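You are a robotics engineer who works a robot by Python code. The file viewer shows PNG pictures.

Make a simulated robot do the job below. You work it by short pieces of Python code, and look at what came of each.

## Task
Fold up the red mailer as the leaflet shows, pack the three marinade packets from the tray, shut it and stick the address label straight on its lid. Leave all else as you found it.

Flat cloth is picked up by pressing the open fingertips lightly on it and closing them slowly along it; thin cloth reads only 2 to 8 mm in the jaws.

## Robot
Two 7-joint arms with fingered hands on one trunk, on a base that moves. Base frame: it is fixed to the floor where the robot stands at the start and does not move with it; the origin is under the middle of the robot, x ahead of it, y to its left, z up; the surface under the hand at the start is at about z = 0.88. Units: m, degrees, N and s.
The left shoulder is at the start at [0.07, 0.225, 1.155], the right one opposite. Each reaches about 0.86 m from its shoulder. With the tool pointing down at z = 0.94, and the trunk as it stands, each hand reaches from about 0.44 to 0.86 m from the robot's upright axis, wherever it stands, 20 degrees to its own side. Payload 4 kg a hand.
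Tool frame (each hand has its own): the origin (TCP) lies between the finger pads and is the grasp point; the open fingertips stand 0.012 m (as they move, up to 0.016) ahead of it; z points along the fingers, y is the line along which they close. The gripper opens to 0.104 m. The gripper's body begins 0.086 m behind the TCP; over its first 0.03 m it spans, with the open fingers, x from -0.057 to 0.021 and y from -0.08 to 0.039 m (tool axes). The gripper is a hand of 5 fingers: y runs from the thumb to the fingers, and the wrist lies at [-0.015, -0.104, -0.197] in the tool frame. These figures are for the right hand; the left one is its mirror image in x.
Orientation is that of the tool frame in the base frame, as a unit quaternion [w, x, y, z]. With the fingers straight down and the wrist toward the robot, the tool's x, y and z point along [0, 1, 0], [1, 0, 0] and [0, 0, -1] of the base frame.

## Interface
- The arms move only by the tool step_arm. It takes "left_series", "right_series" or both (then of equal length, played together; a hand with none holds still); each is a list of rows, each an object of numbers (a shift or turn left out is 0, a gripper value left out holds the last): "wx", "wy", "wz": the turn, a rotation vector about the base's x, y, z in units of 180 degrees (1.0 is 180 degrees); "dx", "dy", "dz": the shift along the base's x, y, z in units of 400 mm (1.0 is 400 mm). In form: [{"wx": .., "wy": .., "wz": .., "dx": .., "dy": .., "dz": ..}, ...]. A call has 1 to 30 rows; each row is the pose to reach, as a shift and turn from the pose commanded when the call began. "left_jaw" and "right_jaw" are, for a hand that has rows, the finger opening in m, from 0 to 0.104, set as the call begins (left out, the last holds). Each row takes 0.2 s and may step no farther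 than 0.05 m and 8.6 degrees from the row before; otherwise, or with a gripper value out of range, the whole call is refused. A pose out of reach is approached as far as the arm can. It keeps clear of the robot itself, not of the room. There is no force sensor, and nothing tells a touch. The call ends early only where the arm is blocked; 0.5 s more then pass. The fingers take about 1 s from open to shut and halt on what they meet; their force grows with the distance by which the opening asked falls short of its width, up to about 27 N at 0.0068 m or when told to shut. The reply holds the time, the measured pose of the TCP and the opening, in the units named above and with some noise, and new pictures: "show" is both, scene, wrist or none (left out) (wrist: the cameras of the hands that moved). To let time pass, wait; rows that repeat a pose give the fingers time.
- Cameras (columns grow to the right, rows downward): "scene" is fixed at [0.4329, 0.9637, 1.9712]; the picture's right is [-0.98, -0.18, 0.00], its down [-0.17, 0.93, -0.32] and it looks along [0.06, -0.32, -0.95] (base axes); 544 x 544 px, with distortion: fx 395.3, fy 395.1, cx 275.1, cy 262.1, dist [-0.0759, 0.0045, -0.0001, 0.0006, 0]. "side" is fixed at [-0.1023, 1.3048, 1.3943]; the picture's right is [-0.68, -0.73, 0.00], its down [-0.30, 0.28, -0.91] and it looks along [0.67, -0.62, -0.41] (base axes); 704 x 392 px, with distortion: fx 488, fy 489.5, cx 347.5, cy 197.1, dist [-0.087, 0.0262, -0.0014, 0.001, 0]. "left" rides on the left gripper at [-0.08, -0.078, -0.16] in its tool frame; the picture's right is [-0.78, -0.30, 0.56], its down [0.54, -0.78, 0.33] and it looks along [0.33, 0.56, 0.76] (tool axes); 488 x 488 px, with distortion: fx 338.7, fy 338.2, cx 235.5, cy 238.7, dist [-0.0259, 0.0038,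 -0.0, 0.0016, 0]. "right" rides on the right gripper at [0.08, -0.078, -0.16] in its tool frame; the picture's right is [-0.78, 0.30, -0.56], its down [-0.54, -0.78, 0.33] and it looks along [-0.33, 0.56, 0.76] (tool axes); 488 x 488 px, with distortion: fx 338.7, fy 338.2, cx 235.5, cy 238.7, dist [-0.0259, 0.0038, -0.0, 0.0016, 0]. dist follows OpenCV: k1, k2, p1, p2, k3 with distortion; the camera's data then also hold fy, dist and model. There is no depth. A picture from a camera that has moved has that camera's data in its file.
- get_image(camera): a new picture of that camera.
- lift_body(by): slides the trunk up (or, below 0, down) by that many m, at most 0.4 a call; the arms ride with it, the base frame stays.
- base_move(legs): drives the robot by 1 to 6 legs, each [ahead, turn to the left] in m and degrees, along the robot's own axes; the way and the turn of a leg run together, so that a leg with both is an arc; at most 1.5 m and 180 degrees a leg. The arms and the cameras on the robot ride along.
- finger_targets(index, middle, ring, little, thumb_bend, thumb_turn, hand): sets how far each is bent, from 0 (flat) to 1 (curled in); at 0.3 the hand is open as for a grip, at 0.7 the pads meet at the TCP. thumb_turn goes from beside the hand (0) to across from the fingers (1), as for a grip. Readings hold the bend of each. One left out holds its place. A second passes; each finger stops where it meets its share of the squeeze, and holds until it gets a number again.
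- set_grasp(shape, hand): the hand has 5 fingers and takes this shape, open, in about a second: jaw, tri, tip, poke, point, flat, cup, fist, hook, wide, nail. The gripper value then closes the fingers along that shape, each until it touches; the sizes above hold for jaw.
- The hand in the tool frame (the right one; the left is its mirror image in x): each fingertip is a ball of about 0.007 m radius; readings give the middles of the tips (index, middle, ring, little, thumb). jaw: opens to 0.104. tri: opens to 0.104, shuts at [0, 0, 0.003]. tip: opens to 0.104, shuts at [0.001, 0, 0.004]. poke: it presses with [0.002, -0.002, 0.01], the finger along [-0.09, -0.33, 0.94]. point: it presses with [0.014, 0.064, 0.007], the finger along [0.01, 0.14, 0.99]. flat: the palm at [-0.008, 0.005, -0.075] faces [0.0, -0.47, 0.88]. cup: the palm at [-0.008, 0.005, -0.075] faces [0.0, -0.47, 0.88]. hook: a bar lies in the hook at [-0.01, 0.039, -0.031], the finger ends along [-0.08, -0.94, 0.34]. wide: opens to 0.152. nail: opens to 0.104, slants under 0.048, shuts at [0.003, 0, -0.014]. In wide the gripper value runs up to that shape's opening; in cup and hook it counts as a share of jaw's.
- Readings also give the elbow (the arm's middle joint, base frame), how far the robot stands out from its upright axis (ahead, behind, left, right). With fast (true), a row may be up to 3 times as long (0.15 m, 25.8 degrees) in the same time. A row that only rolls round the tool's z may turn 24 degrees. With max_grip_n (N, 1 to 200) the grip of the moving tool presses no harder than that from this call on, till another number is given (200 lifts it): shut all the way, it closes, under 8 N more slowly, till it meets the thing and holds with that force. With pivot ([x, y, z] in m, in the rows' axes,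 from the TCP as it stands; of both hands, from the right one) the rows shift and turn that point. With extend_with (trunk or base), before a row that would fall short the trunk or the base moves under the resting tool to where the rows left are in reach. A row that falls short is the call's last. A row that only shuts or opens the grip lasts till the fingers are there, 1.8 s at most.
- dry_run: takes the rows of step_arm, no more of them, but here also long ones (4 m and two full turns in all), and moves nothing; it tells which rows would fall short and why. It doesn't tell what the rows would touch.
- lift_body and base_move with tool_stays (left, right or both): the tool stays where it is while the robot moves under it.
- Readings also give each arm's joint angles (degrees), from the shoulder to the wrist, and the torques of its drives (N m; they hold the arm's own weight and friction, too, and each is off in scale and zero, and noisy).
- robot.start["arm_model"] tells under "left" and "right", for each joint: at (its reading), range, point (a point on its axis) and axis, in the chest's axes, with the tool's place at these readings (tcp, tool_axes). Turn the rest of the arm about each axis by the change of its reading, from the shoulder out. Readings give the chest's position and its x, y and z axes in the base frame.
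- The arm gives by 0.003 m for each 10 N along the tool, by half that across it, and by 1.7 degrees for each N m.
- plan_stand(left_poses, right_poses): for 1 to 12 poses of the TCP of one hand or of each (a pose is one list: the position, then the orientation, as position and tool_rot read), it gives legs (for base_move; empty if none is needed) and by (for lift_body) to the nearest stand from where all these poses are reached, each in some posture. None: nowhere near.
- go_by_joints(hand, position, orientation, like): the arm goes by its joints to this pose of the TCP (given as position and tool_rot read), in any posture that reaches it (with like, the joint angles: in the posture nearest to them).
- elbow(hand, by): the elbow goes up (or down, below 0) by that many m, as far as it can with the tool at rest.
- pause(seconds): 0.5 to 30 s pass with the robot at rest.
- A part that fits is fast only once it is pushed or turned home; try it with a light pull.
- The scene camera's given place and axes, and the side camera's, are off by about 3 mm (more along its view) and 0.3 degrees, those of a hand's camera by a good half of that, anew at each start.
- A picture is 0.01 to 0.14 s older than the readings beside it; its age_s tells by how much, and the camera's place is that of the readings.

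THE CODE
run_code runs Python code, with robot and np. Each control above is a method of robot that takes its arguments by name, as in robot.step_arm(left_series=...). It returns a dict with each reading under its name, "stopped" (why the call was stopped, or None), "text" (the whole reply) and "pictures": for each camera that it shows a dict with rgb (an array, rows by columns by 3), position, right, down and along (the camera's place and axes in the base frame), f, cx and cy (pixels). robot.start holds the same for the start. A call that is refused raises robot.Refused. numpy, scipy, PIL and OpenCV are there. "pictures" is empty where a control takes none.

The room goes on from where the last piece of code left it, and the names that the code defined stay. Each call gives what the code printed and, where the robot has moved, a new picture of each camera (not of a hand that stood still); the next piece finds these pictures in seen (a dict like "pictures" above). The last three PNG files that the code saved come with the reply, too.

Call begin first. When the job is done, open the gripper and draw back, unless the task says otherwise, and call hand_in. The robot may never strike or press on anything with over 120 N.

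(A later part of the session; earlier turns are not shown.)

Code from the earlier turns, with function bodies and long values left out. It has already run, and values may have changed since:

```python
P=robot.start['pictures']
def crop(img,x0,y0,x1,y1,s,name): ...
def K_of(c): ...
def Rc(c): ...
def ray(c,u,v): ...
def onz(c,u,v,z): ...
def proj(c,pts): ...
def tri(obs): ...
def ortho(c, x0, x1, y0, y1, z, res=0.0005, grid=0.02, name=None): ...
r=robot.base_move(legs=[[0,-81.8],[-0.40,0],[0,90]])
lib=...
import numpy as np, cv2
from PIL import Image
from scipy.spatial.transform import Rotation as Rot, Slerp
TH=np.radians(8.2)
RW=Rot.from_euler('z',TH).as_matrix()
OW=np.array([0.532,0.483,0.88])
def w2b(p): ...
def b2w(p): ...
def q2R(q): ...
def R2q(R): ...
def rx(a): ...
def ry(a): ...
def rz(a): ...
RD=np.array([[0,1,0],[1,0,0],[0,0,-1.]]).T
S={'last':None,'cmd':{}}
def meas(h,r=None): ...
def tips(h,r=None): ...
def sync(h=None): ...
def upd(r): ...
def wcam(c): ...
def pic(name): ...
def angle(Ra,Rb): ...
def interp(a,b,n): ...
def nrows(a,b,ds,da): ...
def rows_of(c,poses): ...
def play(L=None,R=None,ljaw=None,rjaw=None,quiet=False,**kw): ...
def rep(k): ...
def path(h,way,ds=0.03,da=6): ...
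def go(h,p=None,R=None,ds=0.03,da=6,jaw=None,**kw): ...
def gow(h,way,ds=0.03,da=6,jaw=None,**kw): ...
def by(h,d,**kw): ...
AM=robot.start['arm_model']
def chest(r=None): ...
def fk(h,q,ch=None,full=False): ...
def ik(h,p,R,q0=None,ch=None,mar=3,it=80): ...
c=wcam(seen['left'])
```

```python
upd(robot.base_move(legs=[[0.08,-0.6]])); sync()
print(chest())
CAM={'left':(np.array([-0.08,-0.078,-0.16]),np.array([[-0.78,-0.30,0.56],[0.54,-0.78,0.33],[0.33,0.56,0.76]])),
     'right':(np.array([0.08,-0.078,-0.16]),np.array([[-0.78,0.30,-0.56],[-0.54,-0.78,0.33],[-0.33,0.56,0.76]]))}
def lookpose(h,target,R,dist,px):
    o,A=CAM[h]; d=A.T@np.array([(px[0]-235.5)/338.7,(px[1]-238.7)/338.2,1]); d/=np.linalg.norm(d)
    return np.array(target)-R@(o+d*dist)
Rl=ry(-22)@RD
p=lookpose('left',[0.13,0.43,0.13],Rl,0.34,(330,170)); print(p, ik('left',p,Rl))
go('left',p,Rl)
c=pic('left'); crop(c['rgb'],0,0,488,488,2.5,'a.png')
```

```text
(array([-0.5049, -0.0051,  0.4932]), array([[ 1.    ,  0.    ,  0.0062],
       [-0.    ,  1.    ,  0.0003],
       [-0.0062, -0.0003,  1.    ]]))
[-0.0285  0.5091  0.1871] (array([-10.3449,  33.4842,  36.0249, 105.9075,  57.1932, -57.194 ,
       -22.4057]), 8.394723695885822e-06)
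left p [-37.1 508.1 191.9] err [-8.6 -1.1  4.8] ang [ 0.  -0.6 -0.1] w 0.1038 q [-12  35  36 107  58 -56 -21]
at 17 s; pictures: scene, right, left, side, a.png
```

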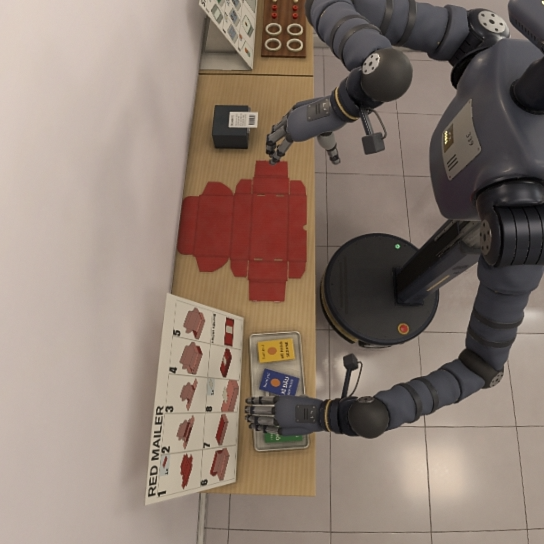

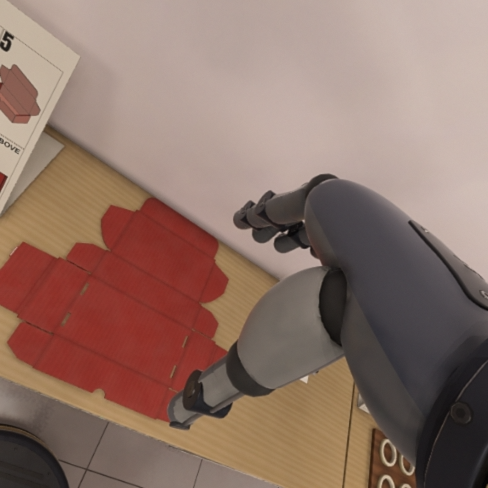

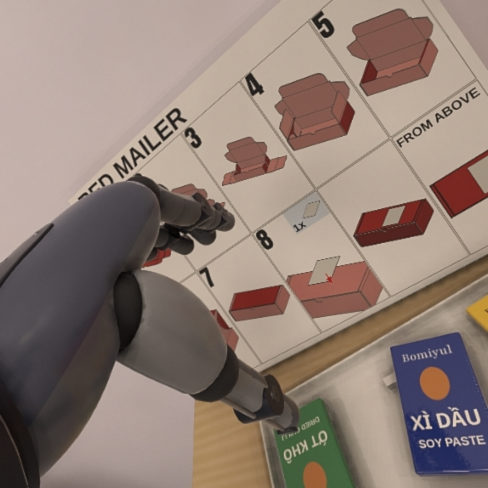

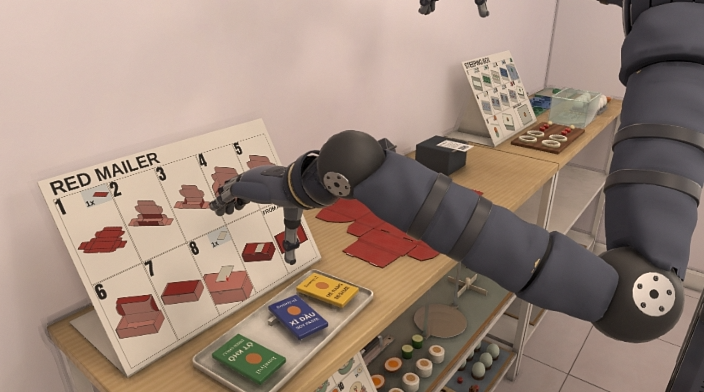

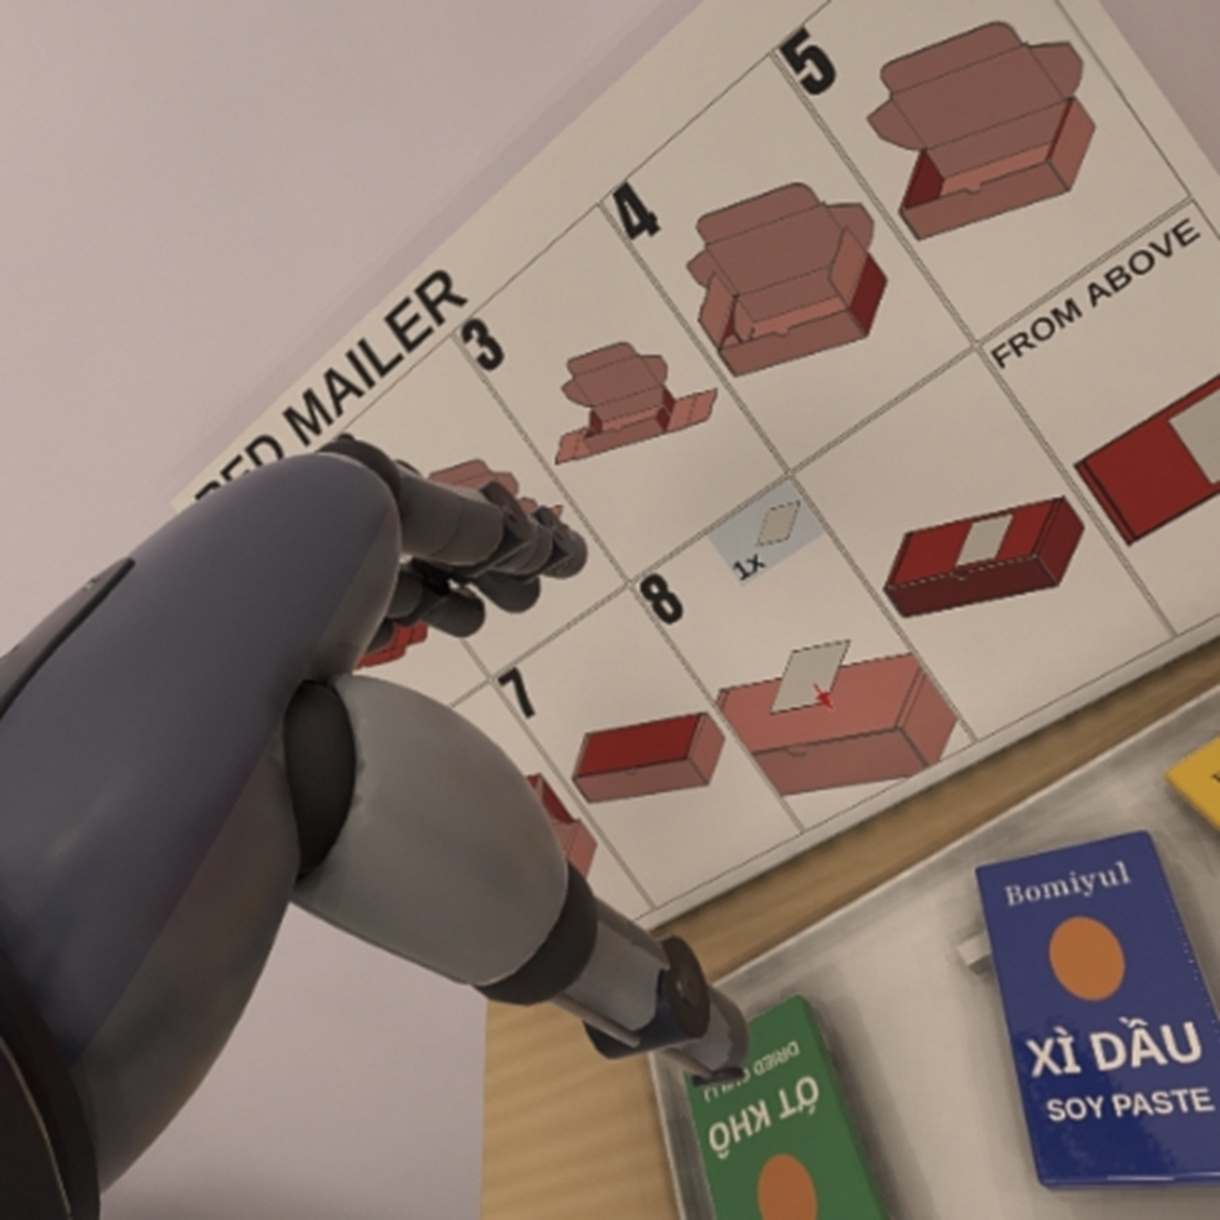

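```python
def resync(hs=('left','right'),n=4):
    upd(robot.pause(seconds=0.5)); acc={h:[] for h in hs}
    for i in range(n):
        upd(robot.pause(seconds=0.5))
        for h in hs: acc[h].append(meas(h))
    for h in hs:
        S['cmd'][h]=(np.mean([a[0] for a in acc[h]],0),Rot.from_matrix([a[1] for a in acc[h]]).mean().as_matrix())
        print(h,S['cmd'][h][0],'sd',np.std([a[0] for a in acc[h]],0))
resync()
cL0=pic('left')
Rl=rz(-20)@ry(-10)@RD
p=lookpose('left',[0.0,0.13,0.0],Rl,0.30,(350,200)); print(p, ik('left',p,Rl))
Rr=rz(20)@ry(-10)@RD
p2=lookpose('right',[0.0,-0.13,0.0],Rr,0.30,(121,200)); print(p2, ik('right',p2,Rr))
print(chest())
```

```text
left [-0.0368  0.5081  0.192 ] sd [0. 0. 0.]
right [-0.0759  0.0663  0.4665] sd [0. 0. 0.]
[-0.0598  0.2355  0.0824] (array([-11.1803,  20.2288,   2.0782, 119.2002,  30.9658, -60.858 ,
       -12.7978]), 9.663927985361548e-07)
[-0.0598 -0.2355  0.0824] (array([ 51.9325,  67.5555, -94.8453, 119.8002,   2.7997, -37.6762,
        76.2107]), 1.4449989425040205e-06)
(array([-0.5127, -0.0064,  0.4935]), array([[ 1.    , -0.0005,  0.0001],
       [ 0.0005,  1.    ,  0.0002],
       [-0.0001, -0.0002,  1.    ]]))
at 20 s; pictures: scene, side
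```

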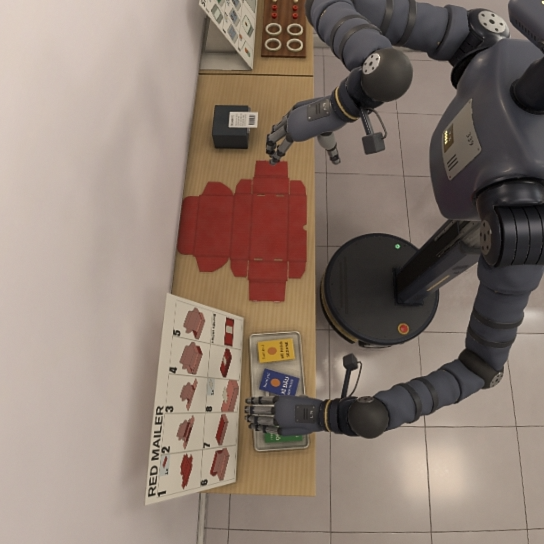

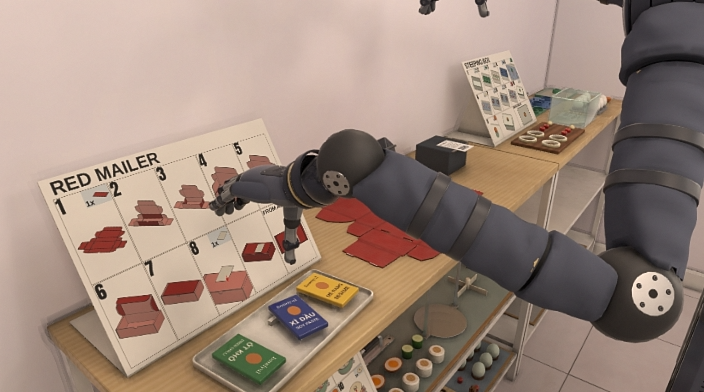

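```python
def gj(h,p,R,like=None):
    a=dict(hand=h,position=[float(x) for x in w2b(p)],orientation=R2q(RW@R))
    if like is not None: a['like']=[float(x) for x in like]
    r=upd(robot.go_by_joints(**a)); S['cmd'][h]=(np.array(p,float),R)
    if r['stopped']: print('STOPPED',r['stopped']); sync(h)
    rep(h); return r
gow('left',[([-0.08,0.40,0.18],None),(p,Rl)])
ql=np.array(S['last']['left_joint angles'])
qr=ql*np.array([1,1,-1,1,-1,1,-1])
print(fk('right',qr)[0],p2)
print(ik('right',p2+[0,0,0.12],Rr,qr))
```

```text
left p [-60.1 236.7  79.5] err [-0.3  1.2 -2.9] ang [-0.3 -0.   0. ] w 0.1038 q [-11  17   4 119  31 -62 -16]
[-0.0437 -0.3823  0.1123] [-0.0598 -0.2355  0.0824]
(array([  0.0706,  27.3723,   1.0892, 133.2635,  33.7688, -81.0696,
         2.1023]), 3.5933200429065015e-06)
at 23 s; pictures: scene, left, side
```

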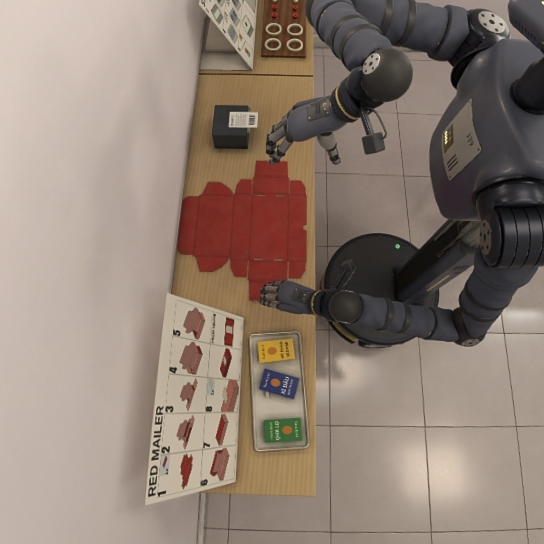

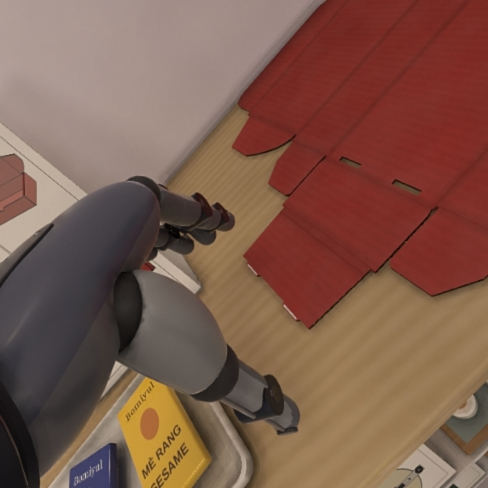

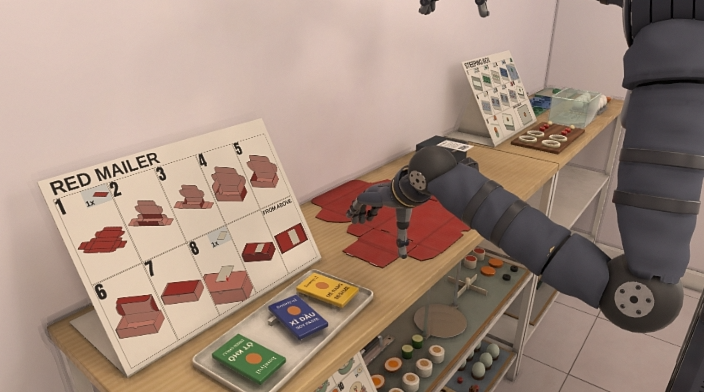

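```python
cL1=pic('left')
q,e=ik('right',p2+[0,0,0.14],Rr,ql); print(q,e)
gj('right',p2+[0,0,0.14],Rr,q)
go('right',p2)
cR1=pic('right')
crop(cL1['rgb'],220,80,488,348,4.5,'a.png')
crop(cR1['rgb'],0,80,268,348,4.5,'b.png')
```

```text
[  3.4486  20.7062   4.9527 134.725   32.9031 -89.2475  -2.715 ] 2.0830514173520782e-05
right p [ -59.6 -234.8  223.4] err [0.2 0.7 1. ] ang [-0.  -0.   0.1] w 0.1037 q [  3  31   0 135  36 -83   6]
right p [ -61.2 -232.7   82.4] err [-1.5  2.8  0. ] ang [-0.   0.1 -0. ] w 0.1037 q [-11  26  -4 120  29 -58  -4]
at 28 s; pictures: scene, right, side, a.png, b.png
```

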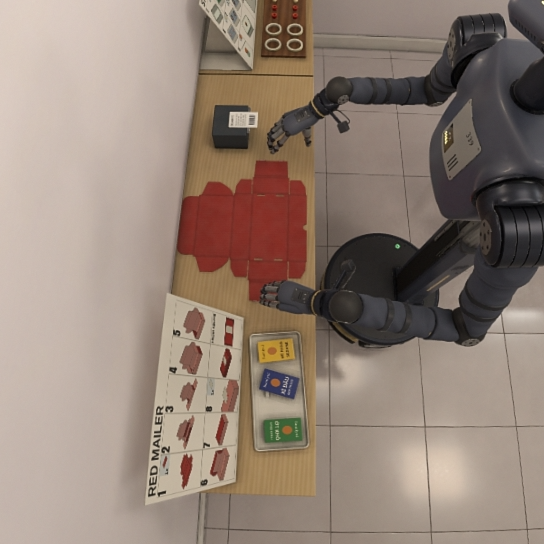

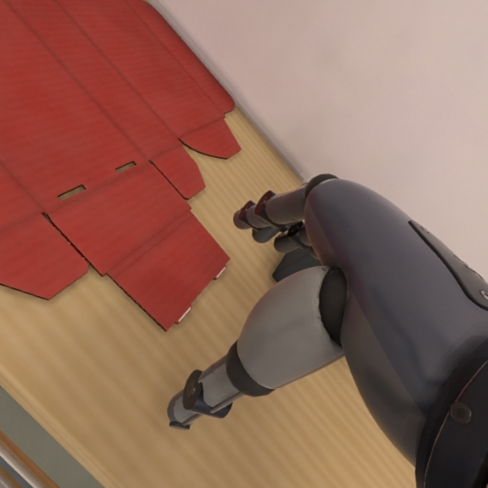

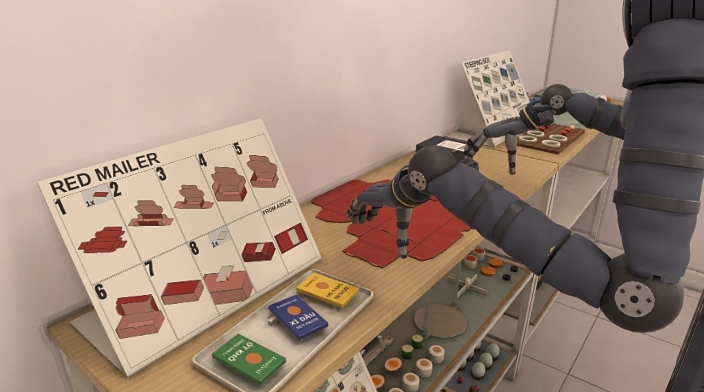

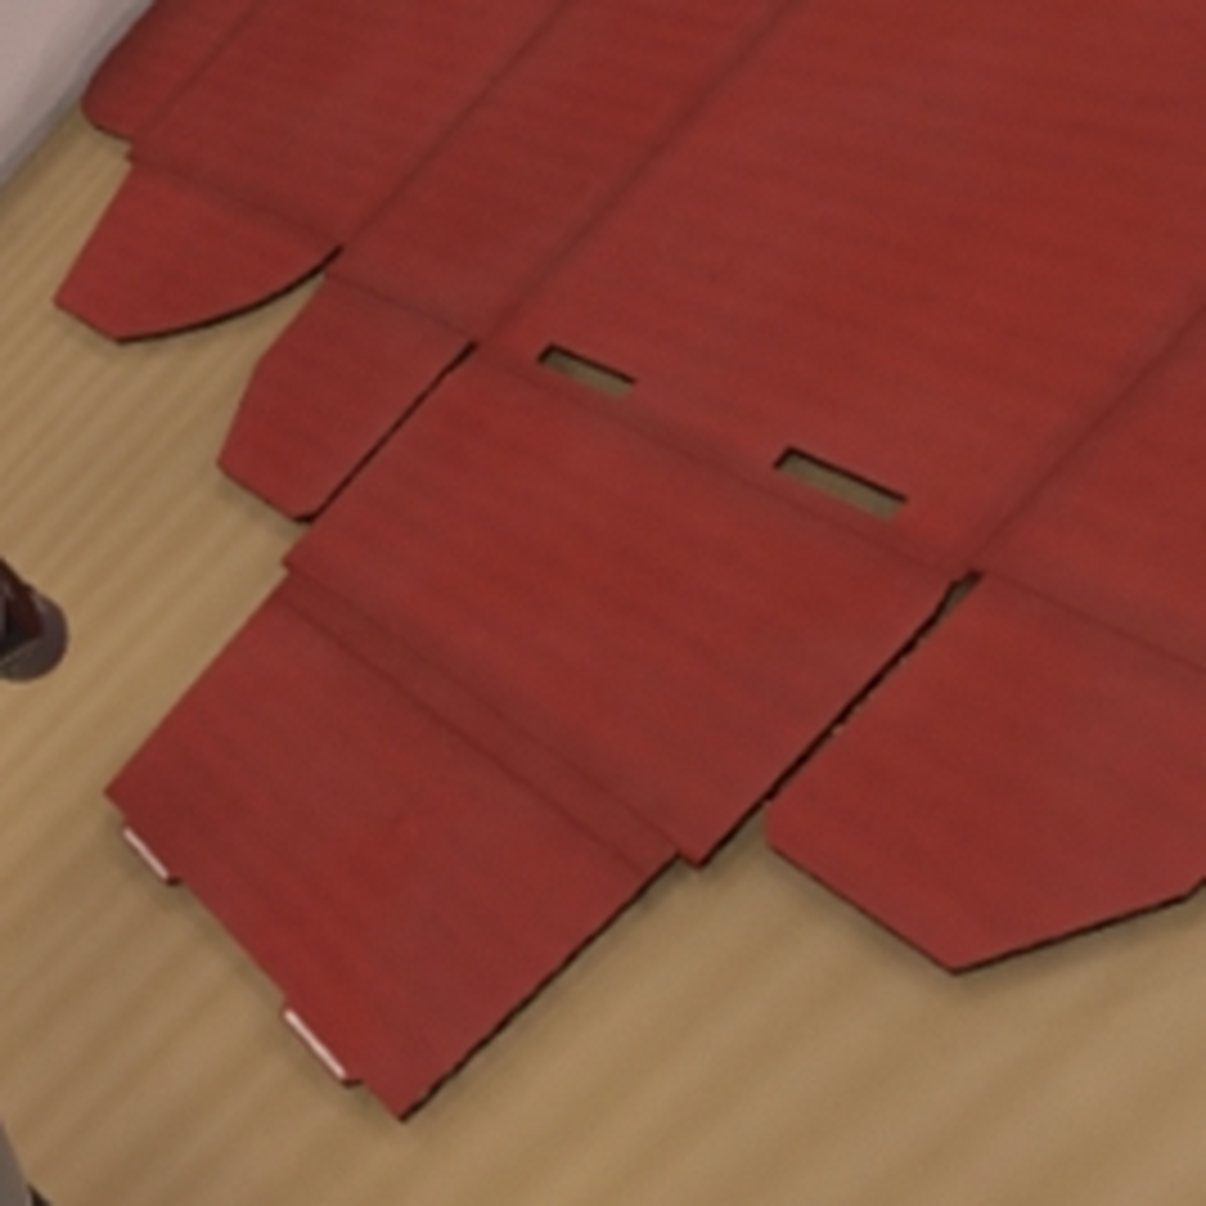

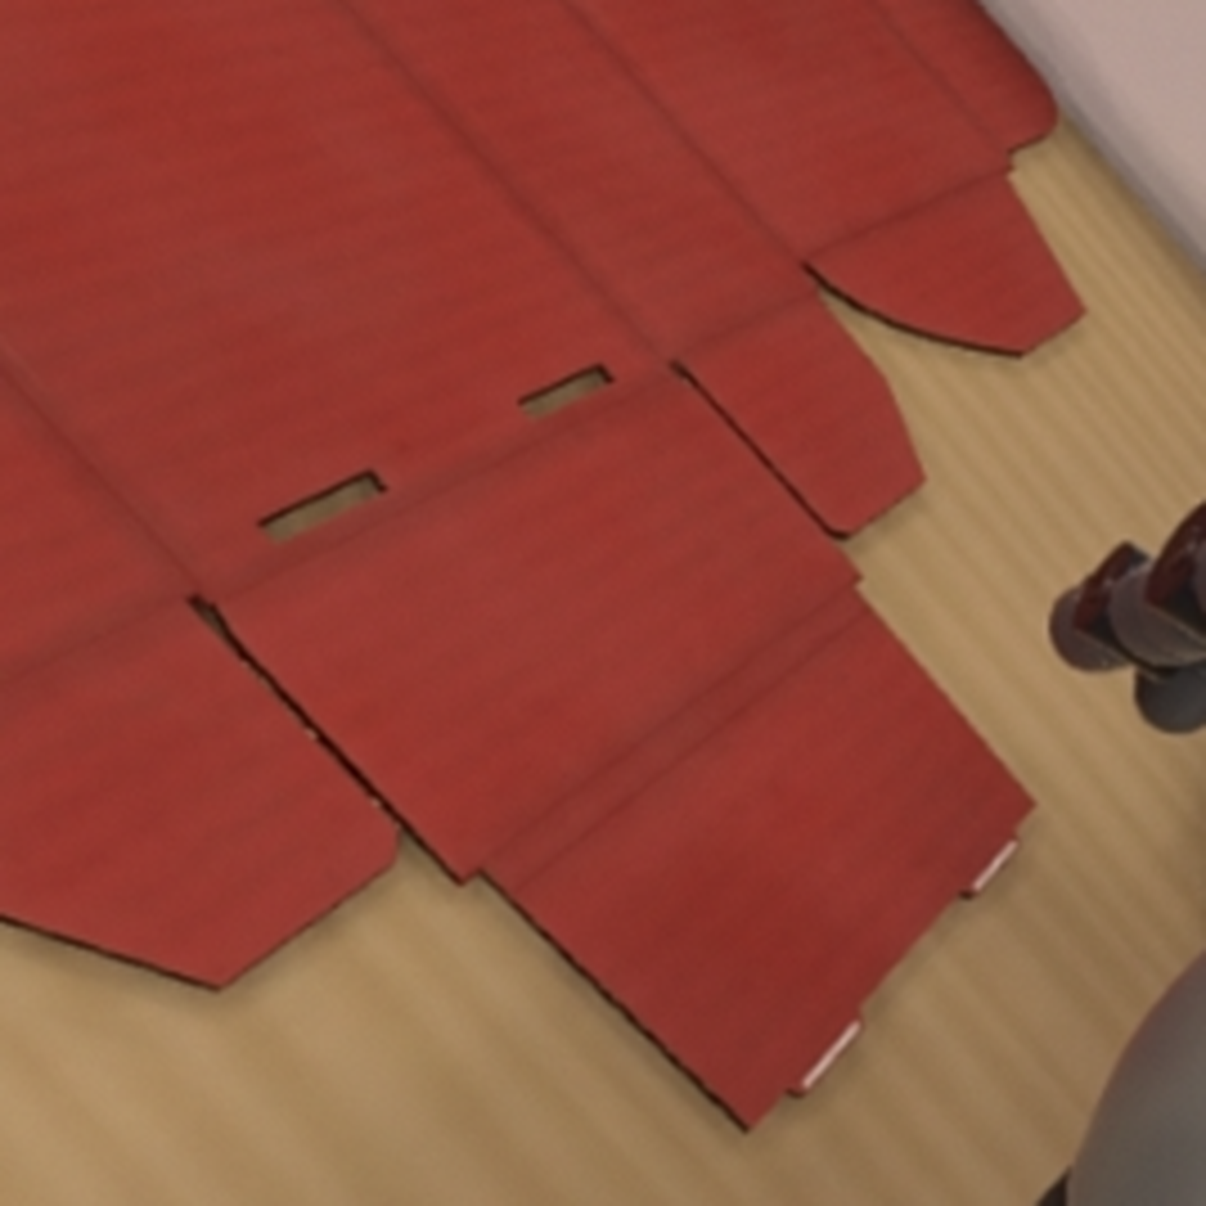

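```python
upd(robot.pause(seconds=1)); rep('left'); rep('right')
cL1=pic('left'); cR1=pic('right')
ortho(cL1,-0.13,0.30,0.0,0.26,0.002,res=0.0003,grid=0.02,name='a.png')
ortho(cR1,-0.13,0.30,-0.26,0.0,0.002,res=0.0003,grid=0.02,name='b.png');
```

```text
left p [-60.1 236.6  79.7] err [-0.3  1.1 -2.7] ang [-0.3 -0.   0. ] w 0.1038 q [-12  17   4 119  31 -62 -16]
right p [ -61.2 -232.7   82.2] err [-1.5  2.8 -0.2] ang [-0.   0.1 -0. ] w 0.1037 q [-11  26  -4 120  29 -58  -4]
at 29 s; pictures: scene, side, a.png, b.png
```

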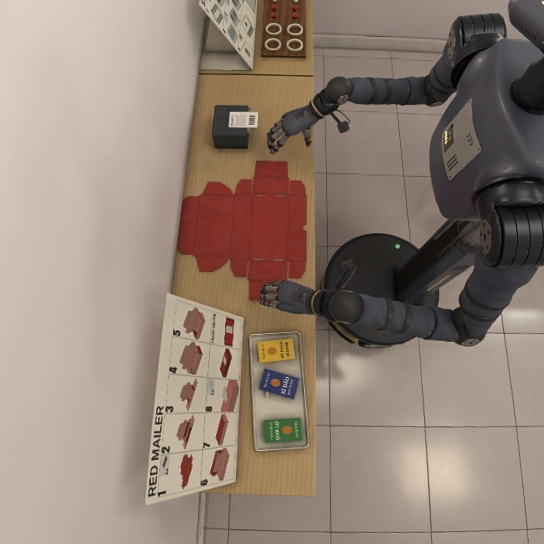

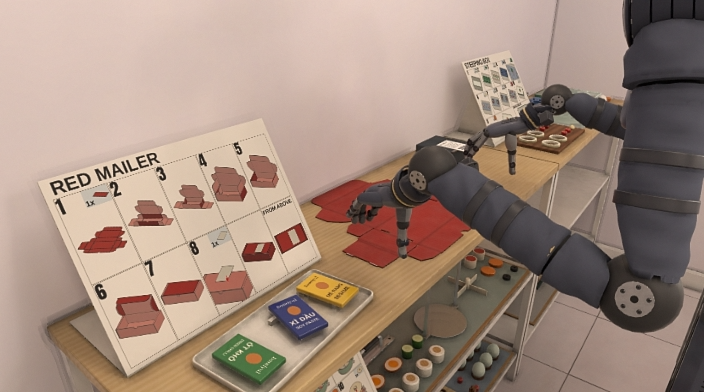

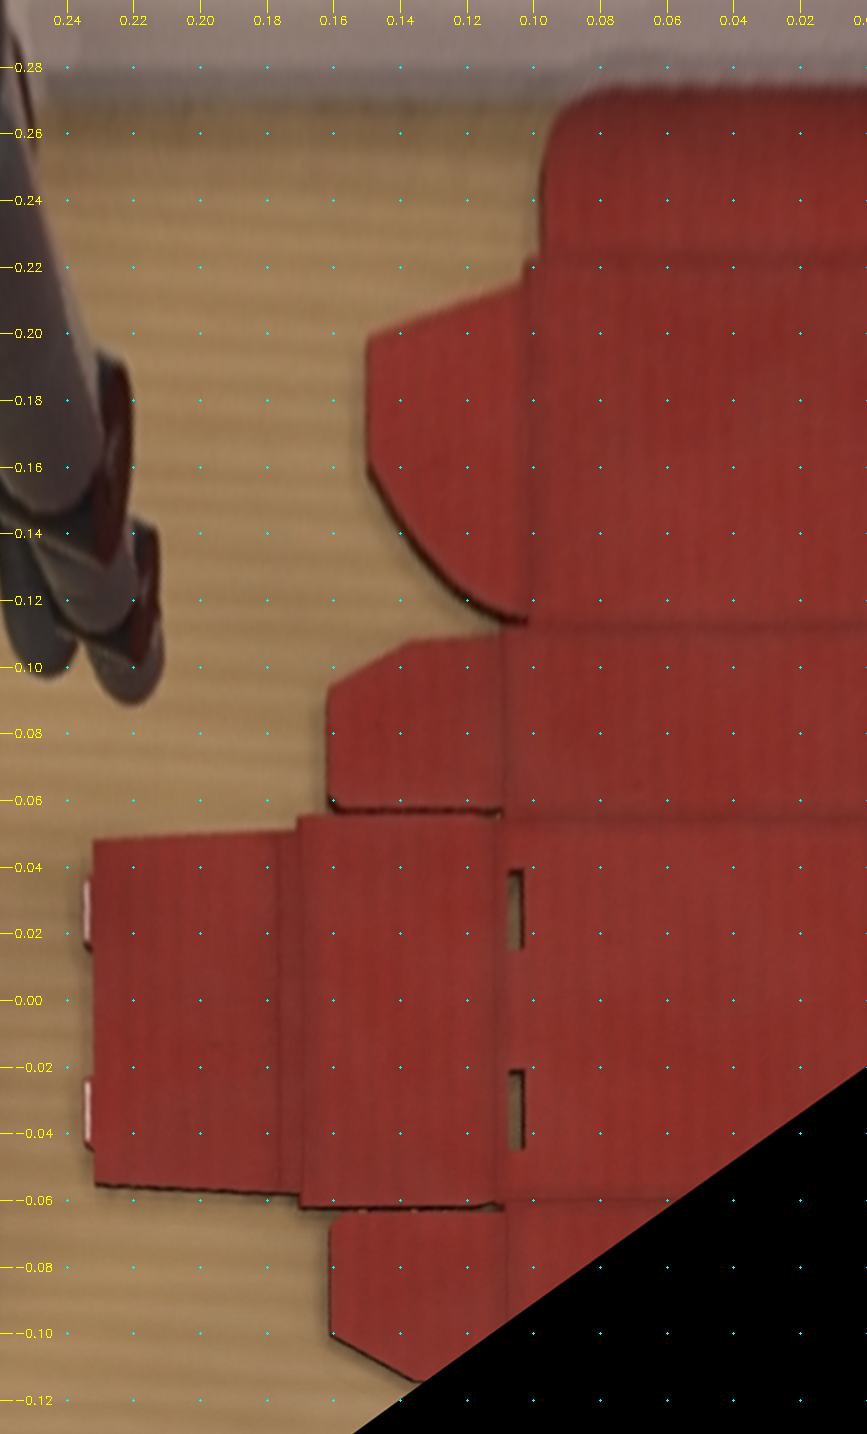

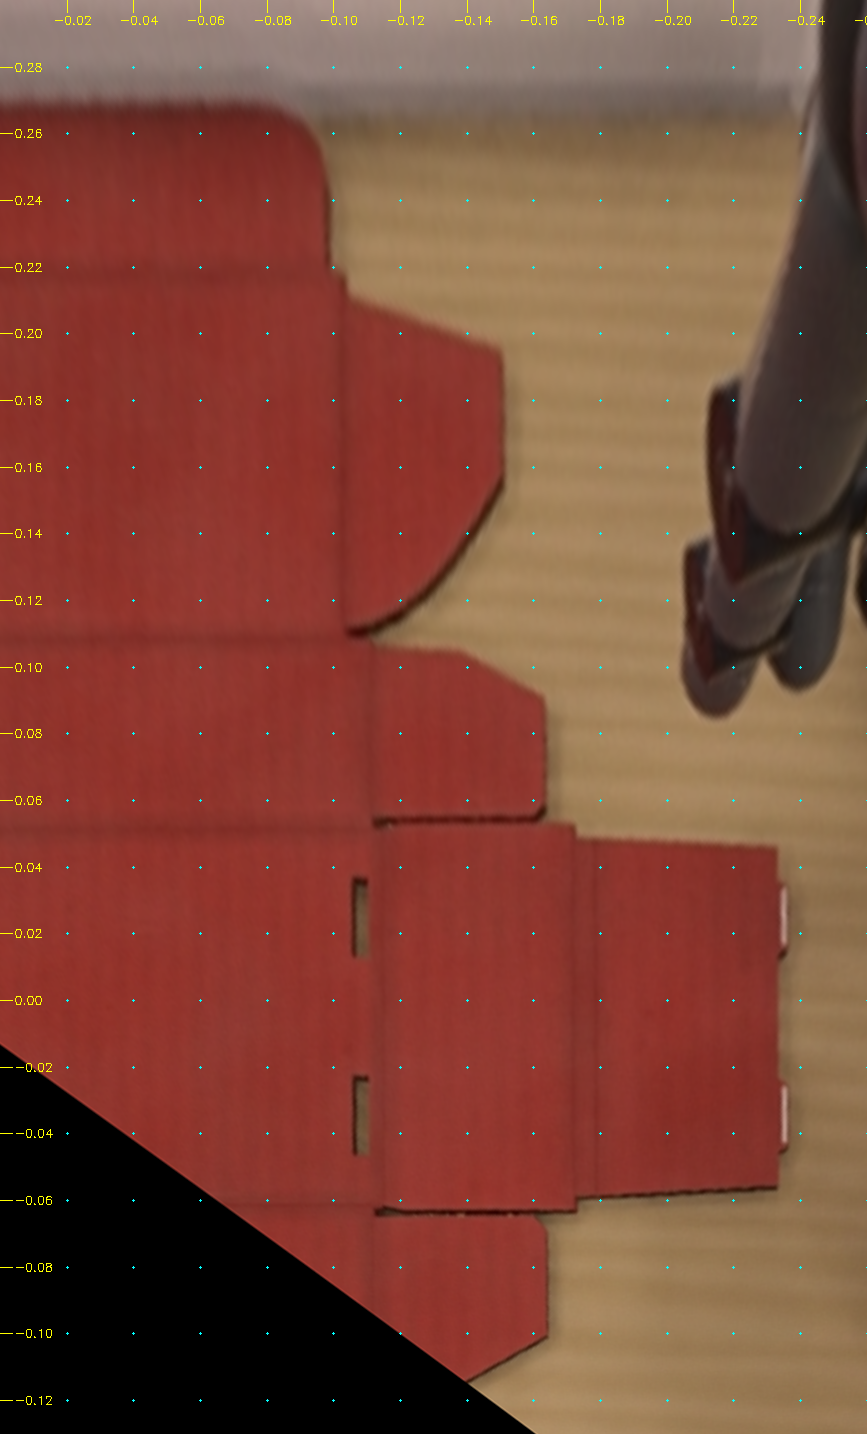

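```python
def frame(z=None,y=None,x=None):
    n=lambda a: np.array(a,float)/np.linalg.norm(a)
    if z is not None and y is not None:
        z=n(z); y=n(np.array(y,float)-z*np.dot(y,z)); x=np.cross(y,z)
    elif z is not None:
        z=n(z); x=n(np.array(x,float)-z*np.dot(x,z)); y=np.cross(z,x)
    else:
        y=n(y); x=n(np.array(x,float)-y*np.dot(x,y)); z=np.cross(x,y)
    return np.c_[x,y,z]
def chk(h,poses,q0=None,ch=None,verbose=True):
    q=np.array(q0 if q0 is not None else S['last'][h+'_joint angles'],float); worst=0; qs=[]
    for p,R in poses:
        q,e=ik(h,np.array(p,float),R,q,ch); worst=max(worst,e); qs.append(q)
    qs=np.array(qs)
    if verbose: print(h,'worst',round(worst,4),'end',np.round(q),'min',np.round(qs.min(0)),'max',np.round(qs.max(0)))
    return worst,q
Rr=frame(z=[0.3,1,0],x=[0,0,1]); pr=np.array([-0.06,0.0,0.12])
chk('right',path('right',[([-0.1,-0.15,0.16],None),(pr,Rr)]))
Rl=ry(15)@RD
tgt=pr+Rr@np.array([0,0,-0.04])
pl=lookpose('left',tgt,Rl,0.27,(375,215)); print(pl)
chk('left',path('left',[([-0.1,0.2,0.25],None),(pl,Rl)]))
Rl=RD
pl=lookpose('left',tgt,Rl,0.27,(375,215)); print(pl)
chk('left',path('left',[([-0.1,0.2,0.25],None),(pl,Rl)]))
```

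```text
right worst 0.0 end [-17.  -7.  -6.  97.  97. -33. -17.] min [-17.  -7. -13.  97.  14. -77. -17.] max [ -8.  25.  -4. 137.  97. -31.  11.]
[-0.0933  0.0489  0.2094]
left worst 0.0149 end [  48.   23.  -59.  122.   37. -112.   70.] min [ -11.   17.  -59.  122.   16. -112.  -13.] max [ 48.  26.   4. 141.  37. -67.  70.]
[-0.1157  0.0489  0.2007]
left worst 0.0176 end [  14.    5.  -41.  134.  -12. -112.   36.] min [ -11.    5.  -44.  124.  -12. -112.  -13.] max [ 20.  30.   4. 141.  36. -67.  44.]
at 29 s; pictures: none, as the robot has not moved
```

```python
Rr=frame(z=[0.3,1,0],x=[0,0,1]); pr=np.array([0.04,0.0,0.11])
w1,_=chk('right',path('right',[([-0.08,-0.15,0.16],None),(pr,Rr)]))
tgt=pr+Rr@np.array([0,0,-0.035])
Rl=RD
pl=lookpose('left',tgt,Rl,0.26,(385,225)); print(pl)
w2,_=chk('left',path('left',[([-0.05,0.2,0.21],None),(pl,Rl)]))
if max(w1,w2)<0.002:
    gow('right',[([-0.08,-0.15,0.16],None),(pr,Rr)])
    gow('left',[([-0.05,0.2,0.21],None),(pl,Rl)])
def toolview(c,h,x=0.006,y0=-0.11,y1=0.13,z0=-0.15,z1=0.03,res=0.0003,label=''):
    p,R=meas(h)
    ys=np.arange(y0,y1,res); zs=np.arange(z0,z1,res); Z,Y=np.meshgrid(zs,ys,indexing='ij')
    pts=p+np.c_[np.full(Y.size,x),Y.ravel(),Z.ravel()]@R.T
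    uv=proj(c,pts).reshape(Y.shape+(2,)).astype(np.float32)
    im=np.ascontiguousarray(cv2.remap(c['rgb'],uv[...,0],uv[...,1],cv2.INTER_CUBIC))
    im=(255*(im/255.)**0.6).astype(np.uint8)
    for y in np.arange(np.ceil(y0/0.02)*0.02,y1,0.02):
        cv2.putText(im,'%d'%round(y*1000),(int((y-y0)/res)-8,12),0,0.4,(255,255,0),1)
        for z in np.arange(np.ceil(z0/0.02)*0.02,z1,0.02):
            cv2.circle(im,(int((y-y0)/res),int((z-z0)/res)),1,(0,255,255),-1)
    for z in np.arange(np.ceil(z0/0.02)*0.02,z1,0.02): cv2.putText(im,'%d'%round(z*1000),(0,int((z-z0)/res)+4),0,0.4,(255,255,0),1)
    for t in S['last'][h+'_fingertips']:
        cv2.circle(im,(int((t[1]-y0)/res),int((t[2]-z0)/res)),2,(0,255,0),-1)
    cv2.putText(im,label,(40,40),0,0.7,(255,255,255),2)
    return im
c=pic('left'); Image.fromarray(toolview(c,'right',label='jaw open')).save('a.png')
```

```text
right worst 0.0 end [  1. -11.   1.  79.  93. -37. -17.] min [-10. -11. -13.  79.  15. -78. -17.] max [  1.  24.   1. 134.  93. -36.  10.]
[-0.001   0.0551  0.1859]
left worst 0.0 end [ 19.  -5. -25. 113. -12. -99.  21.] min [ -9.  -5. -25. 113. -12. -99. -13.] max [ 19.  17.   3. 133.  29. -67.  21.]
right p [ 39.6  -0.  109.9] err [-0.4 -0.  -0.1] ang [ 0.2 -0.   0.1] w 0.1037 q [  2  -2 -11  79 108 -27 -21]
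left p [ -0.8  58.9 184.8] err [ 0.2  3.9 -1.1] ang [ 0.2 -0.   0.2] w 0.1038 q [  28   10  -38  113    2 -100   40]
at 36 s; pictures: scene, right, left, side, a.png
```

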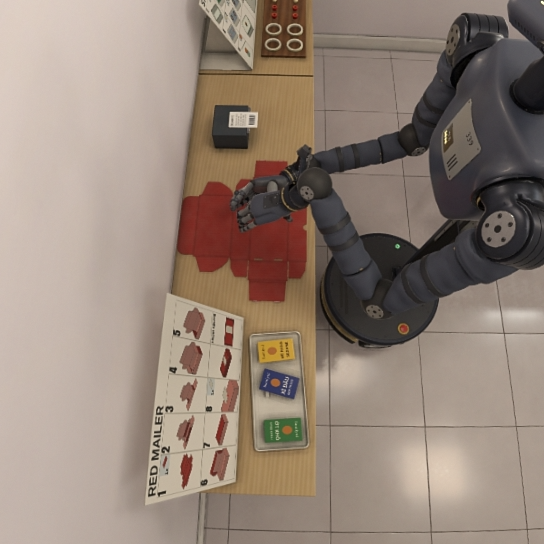

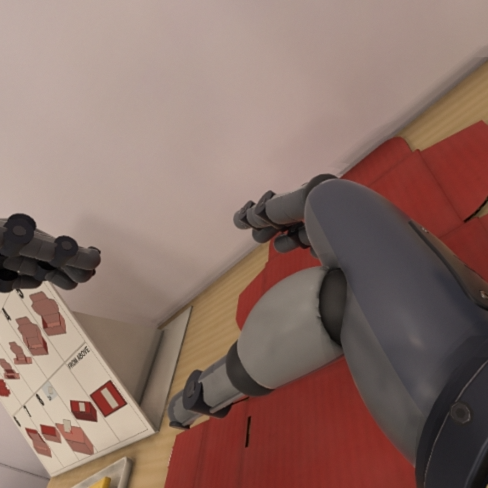

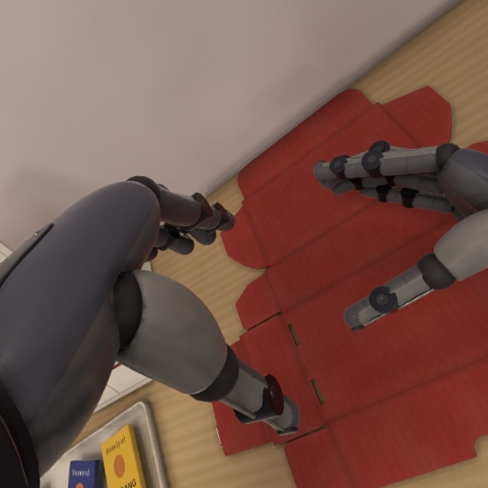

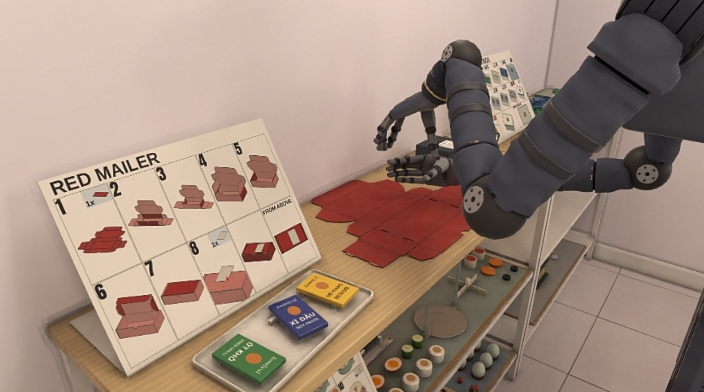

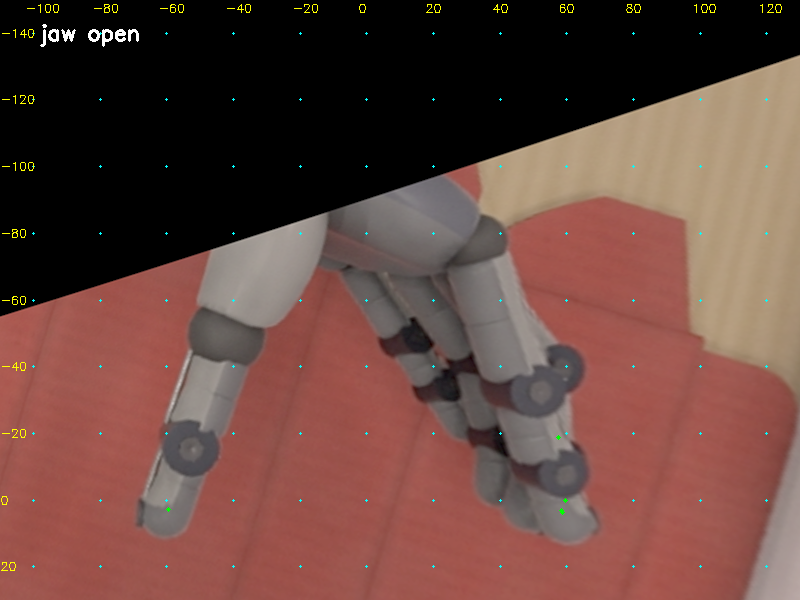

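```python
by('right',Rr@np.array([0,0,0.04])+[0,0,-0.005])
SH={}
def jaw(h,w,n=5,**kw):
    c=S['cmd'][h]
    return play(L=[c]*n,ljaw=w,quiet=True,**kw) if h=='left' else play(R=[c]*n,rjaw=w,quiet=True,**kw)
def shape(h,s): return upd(robot.set_grasp(shape=s,hand=h))
def fing(h,**kw): return upd(robot.finger_targets(hand=h,**kw))
def snap(label):
    c=pic('left'); r=S['last']; SH[label]=(np.array(r['right_fingertips']),r['right_bend'],c,meas('right'))
    print(label,r['right_grip_width'],r['right_bend'],(np.array(r['right_fingertips'])*1000).round(1).tolist())
    return toolview(c,'right',y0=-0.085,y1=0.085,z0=-0.125,z1=0.025,label=label)
ims=[]
jaw('right',0.05); ims.append(snap('jaw50'))
jaw('right',0.0); ims.append(snap('jaw0'))
shape('right','nail'); jaw('right',0.06); ims.append(snap('nail60'))
jaw('right',0.045); ims.append(snap('nail45'))
Image.fromarray(np.vstack([np.hstack(ims[:2]),np.hstack(ims[2:4])])).save('a.png'); ims=[]
jaw('right',0.02); ims.append(snap('nail20'))
jaw('right',0.0); ims.append(snap('nail0'))
shape('right','poke'); ims.append(snap('poke'))
shape('right','point'); ims.append(snap('point'))
Image.fromarray(np.vstack([np.hstack(ims[:2]),np.hstack(ims[2:4])])).save('b.png'); ims=[]
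shape('right','tip'); jaw('right',0.0); ims.append(snap('tip0'))
shape('right','tri'); jaw('right',0.0); ims.append(snap('tri0'))
shape('right','hook'); ims.append(snap('hook'))
shape('right','fist'); ims.append(snap('fist'))
Image.fromarray(np.vstack([np.hstack(ims[:2]),np.hstack(ims[2:4])])).save('c.png'); ims=[]
```

```text
right p [ 52.   39.8 104.3] err [ 0.5  1.5 -0.7] ang [0.1 0.1 0.1] w 0.1037 q [  5  -3 -16  73 116 -22 -30]
jaw50 0.0497 [0.51, 0.5, 0.51, 0.51, 0.51, 1.0] [[6.6, 31.6, 3.9], [-11.3, 31.4, 4.2], [-27.0, 33.3, 0.1], [-41.5, 34.8, -11.9], [1.1, -33.1, 2.7]]
jaw0 0.0 [0.71, 0.72, 0.71, 0.71, 0.75, 1.0] [[9.6, 0.4, 2.2], [-11.7, 0.9, 2.8], [-27.2, 4.3, 1.4], [-43.9, 6.4, -12.6], [-1.1, 2.7, -1.3]]
nail60 0.0589 [0.51, 0.93, 0.95, 0.96, 0.38, 1.0] [[0.3, 36.9, -6.3], [-9.4, -4.6, -47.0], [-24.8, -7.3, -55.7], [-36.6, -8.8, -61.7], [-1.6, -38.0, -6.0]]
nail45 0.0449 [0.62, 0.93, 0.95, 0.96, 0.4, 1.0] [[1.5, 30.3, -14.1], [-9.4, -4.6, -47.0], [-24.8, -7.3, -55.7], [-35.8, -8.7, -61.5], [0.8, -29.4, -15.2]]
nail20 0.0192 [0.72, 0.93, 0.95, 0.96, 0.5, 1.0] [[2.6, 17.5, -13.9], [-9.4, -4.6, -47.0], [-25.8, -7.6, -55.1], [-35.8, -8.7, -61.5], [3.2, -17.1, -14.8]]
nail0 0.0 [0.76, 0.98, 1.0, 1.0, 0.51, 1.0] [[4.1, 3.9, -13.6], [-9.7, -3.6, -55.8], [-25.4, -6.6, -62.3], [-35.5, -6.1, -68.2], [2.9, -7.0, -14.5]]
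poke 0.0 [0.67, 0.89, 0.92, 0.92, 1.0, 0.94] [[1.3, 5.8, 4.2], [-9.2, -3.2, -41.5], [-25.7, -6.0, -51.9], [-37.7, -7.8, -55.6], [11.5, 1.3, -37.2]]
point 0.0 [0.27, 0.96, 0.96, 0.95, 0.98, 0.57] [[14.4, 66.0, -0.9], [-9.5, -8.6, -51.9], [-26.2, -11.6, -57.6], [-37.1, -10.8, -59.4], [18.6, 32.9, -28.4]]
tip0 0.0 [0.75, 0.98, 0.99, 1.0, 0.72, 1.0] [[4.4, -9.9, -2.2], [-9.2, -2.7, -54.1], [-25.2, -8.5, -62.4], [-36.5, -6.9, -67.5], [-5.9, 5.4, -2.5]]
tri0 0.0 [0.7, 0.73, 1.0, 1.0, 0.75, 1.0] [[9.1, 3.1, 4.4], [-8.8, -2.4, 1.1], [-24.4, -7.2, -61.4], [-36.8, -6.8, -68.4], [0.6, 0.0, 1.1]]
hook 0.0401 [0.55, 0.48, 0.53, 0.63, 0.78, 0.16] [[8.2, 35.7, -14.3], [-10.2, 39.8, -8.0], [-27.7, 35.3, -14.2], [-47.9, 24.6, -28.6], [49.5, 49.9, -42.3]]
fist 0.0 [0.99, 0.96, 0.97, 0.96, 0.87, 0.67] [[6.1, -6.0, -55.8], [-10.2, -8.2, -51.5], [-25.1, -10.7, -57.6], [-36.4, -10.6, -61.5], [20.0, 20.5, -17.8]]
at 69 s; pictures: scene, right, side, a.png, b.png, c.png
```

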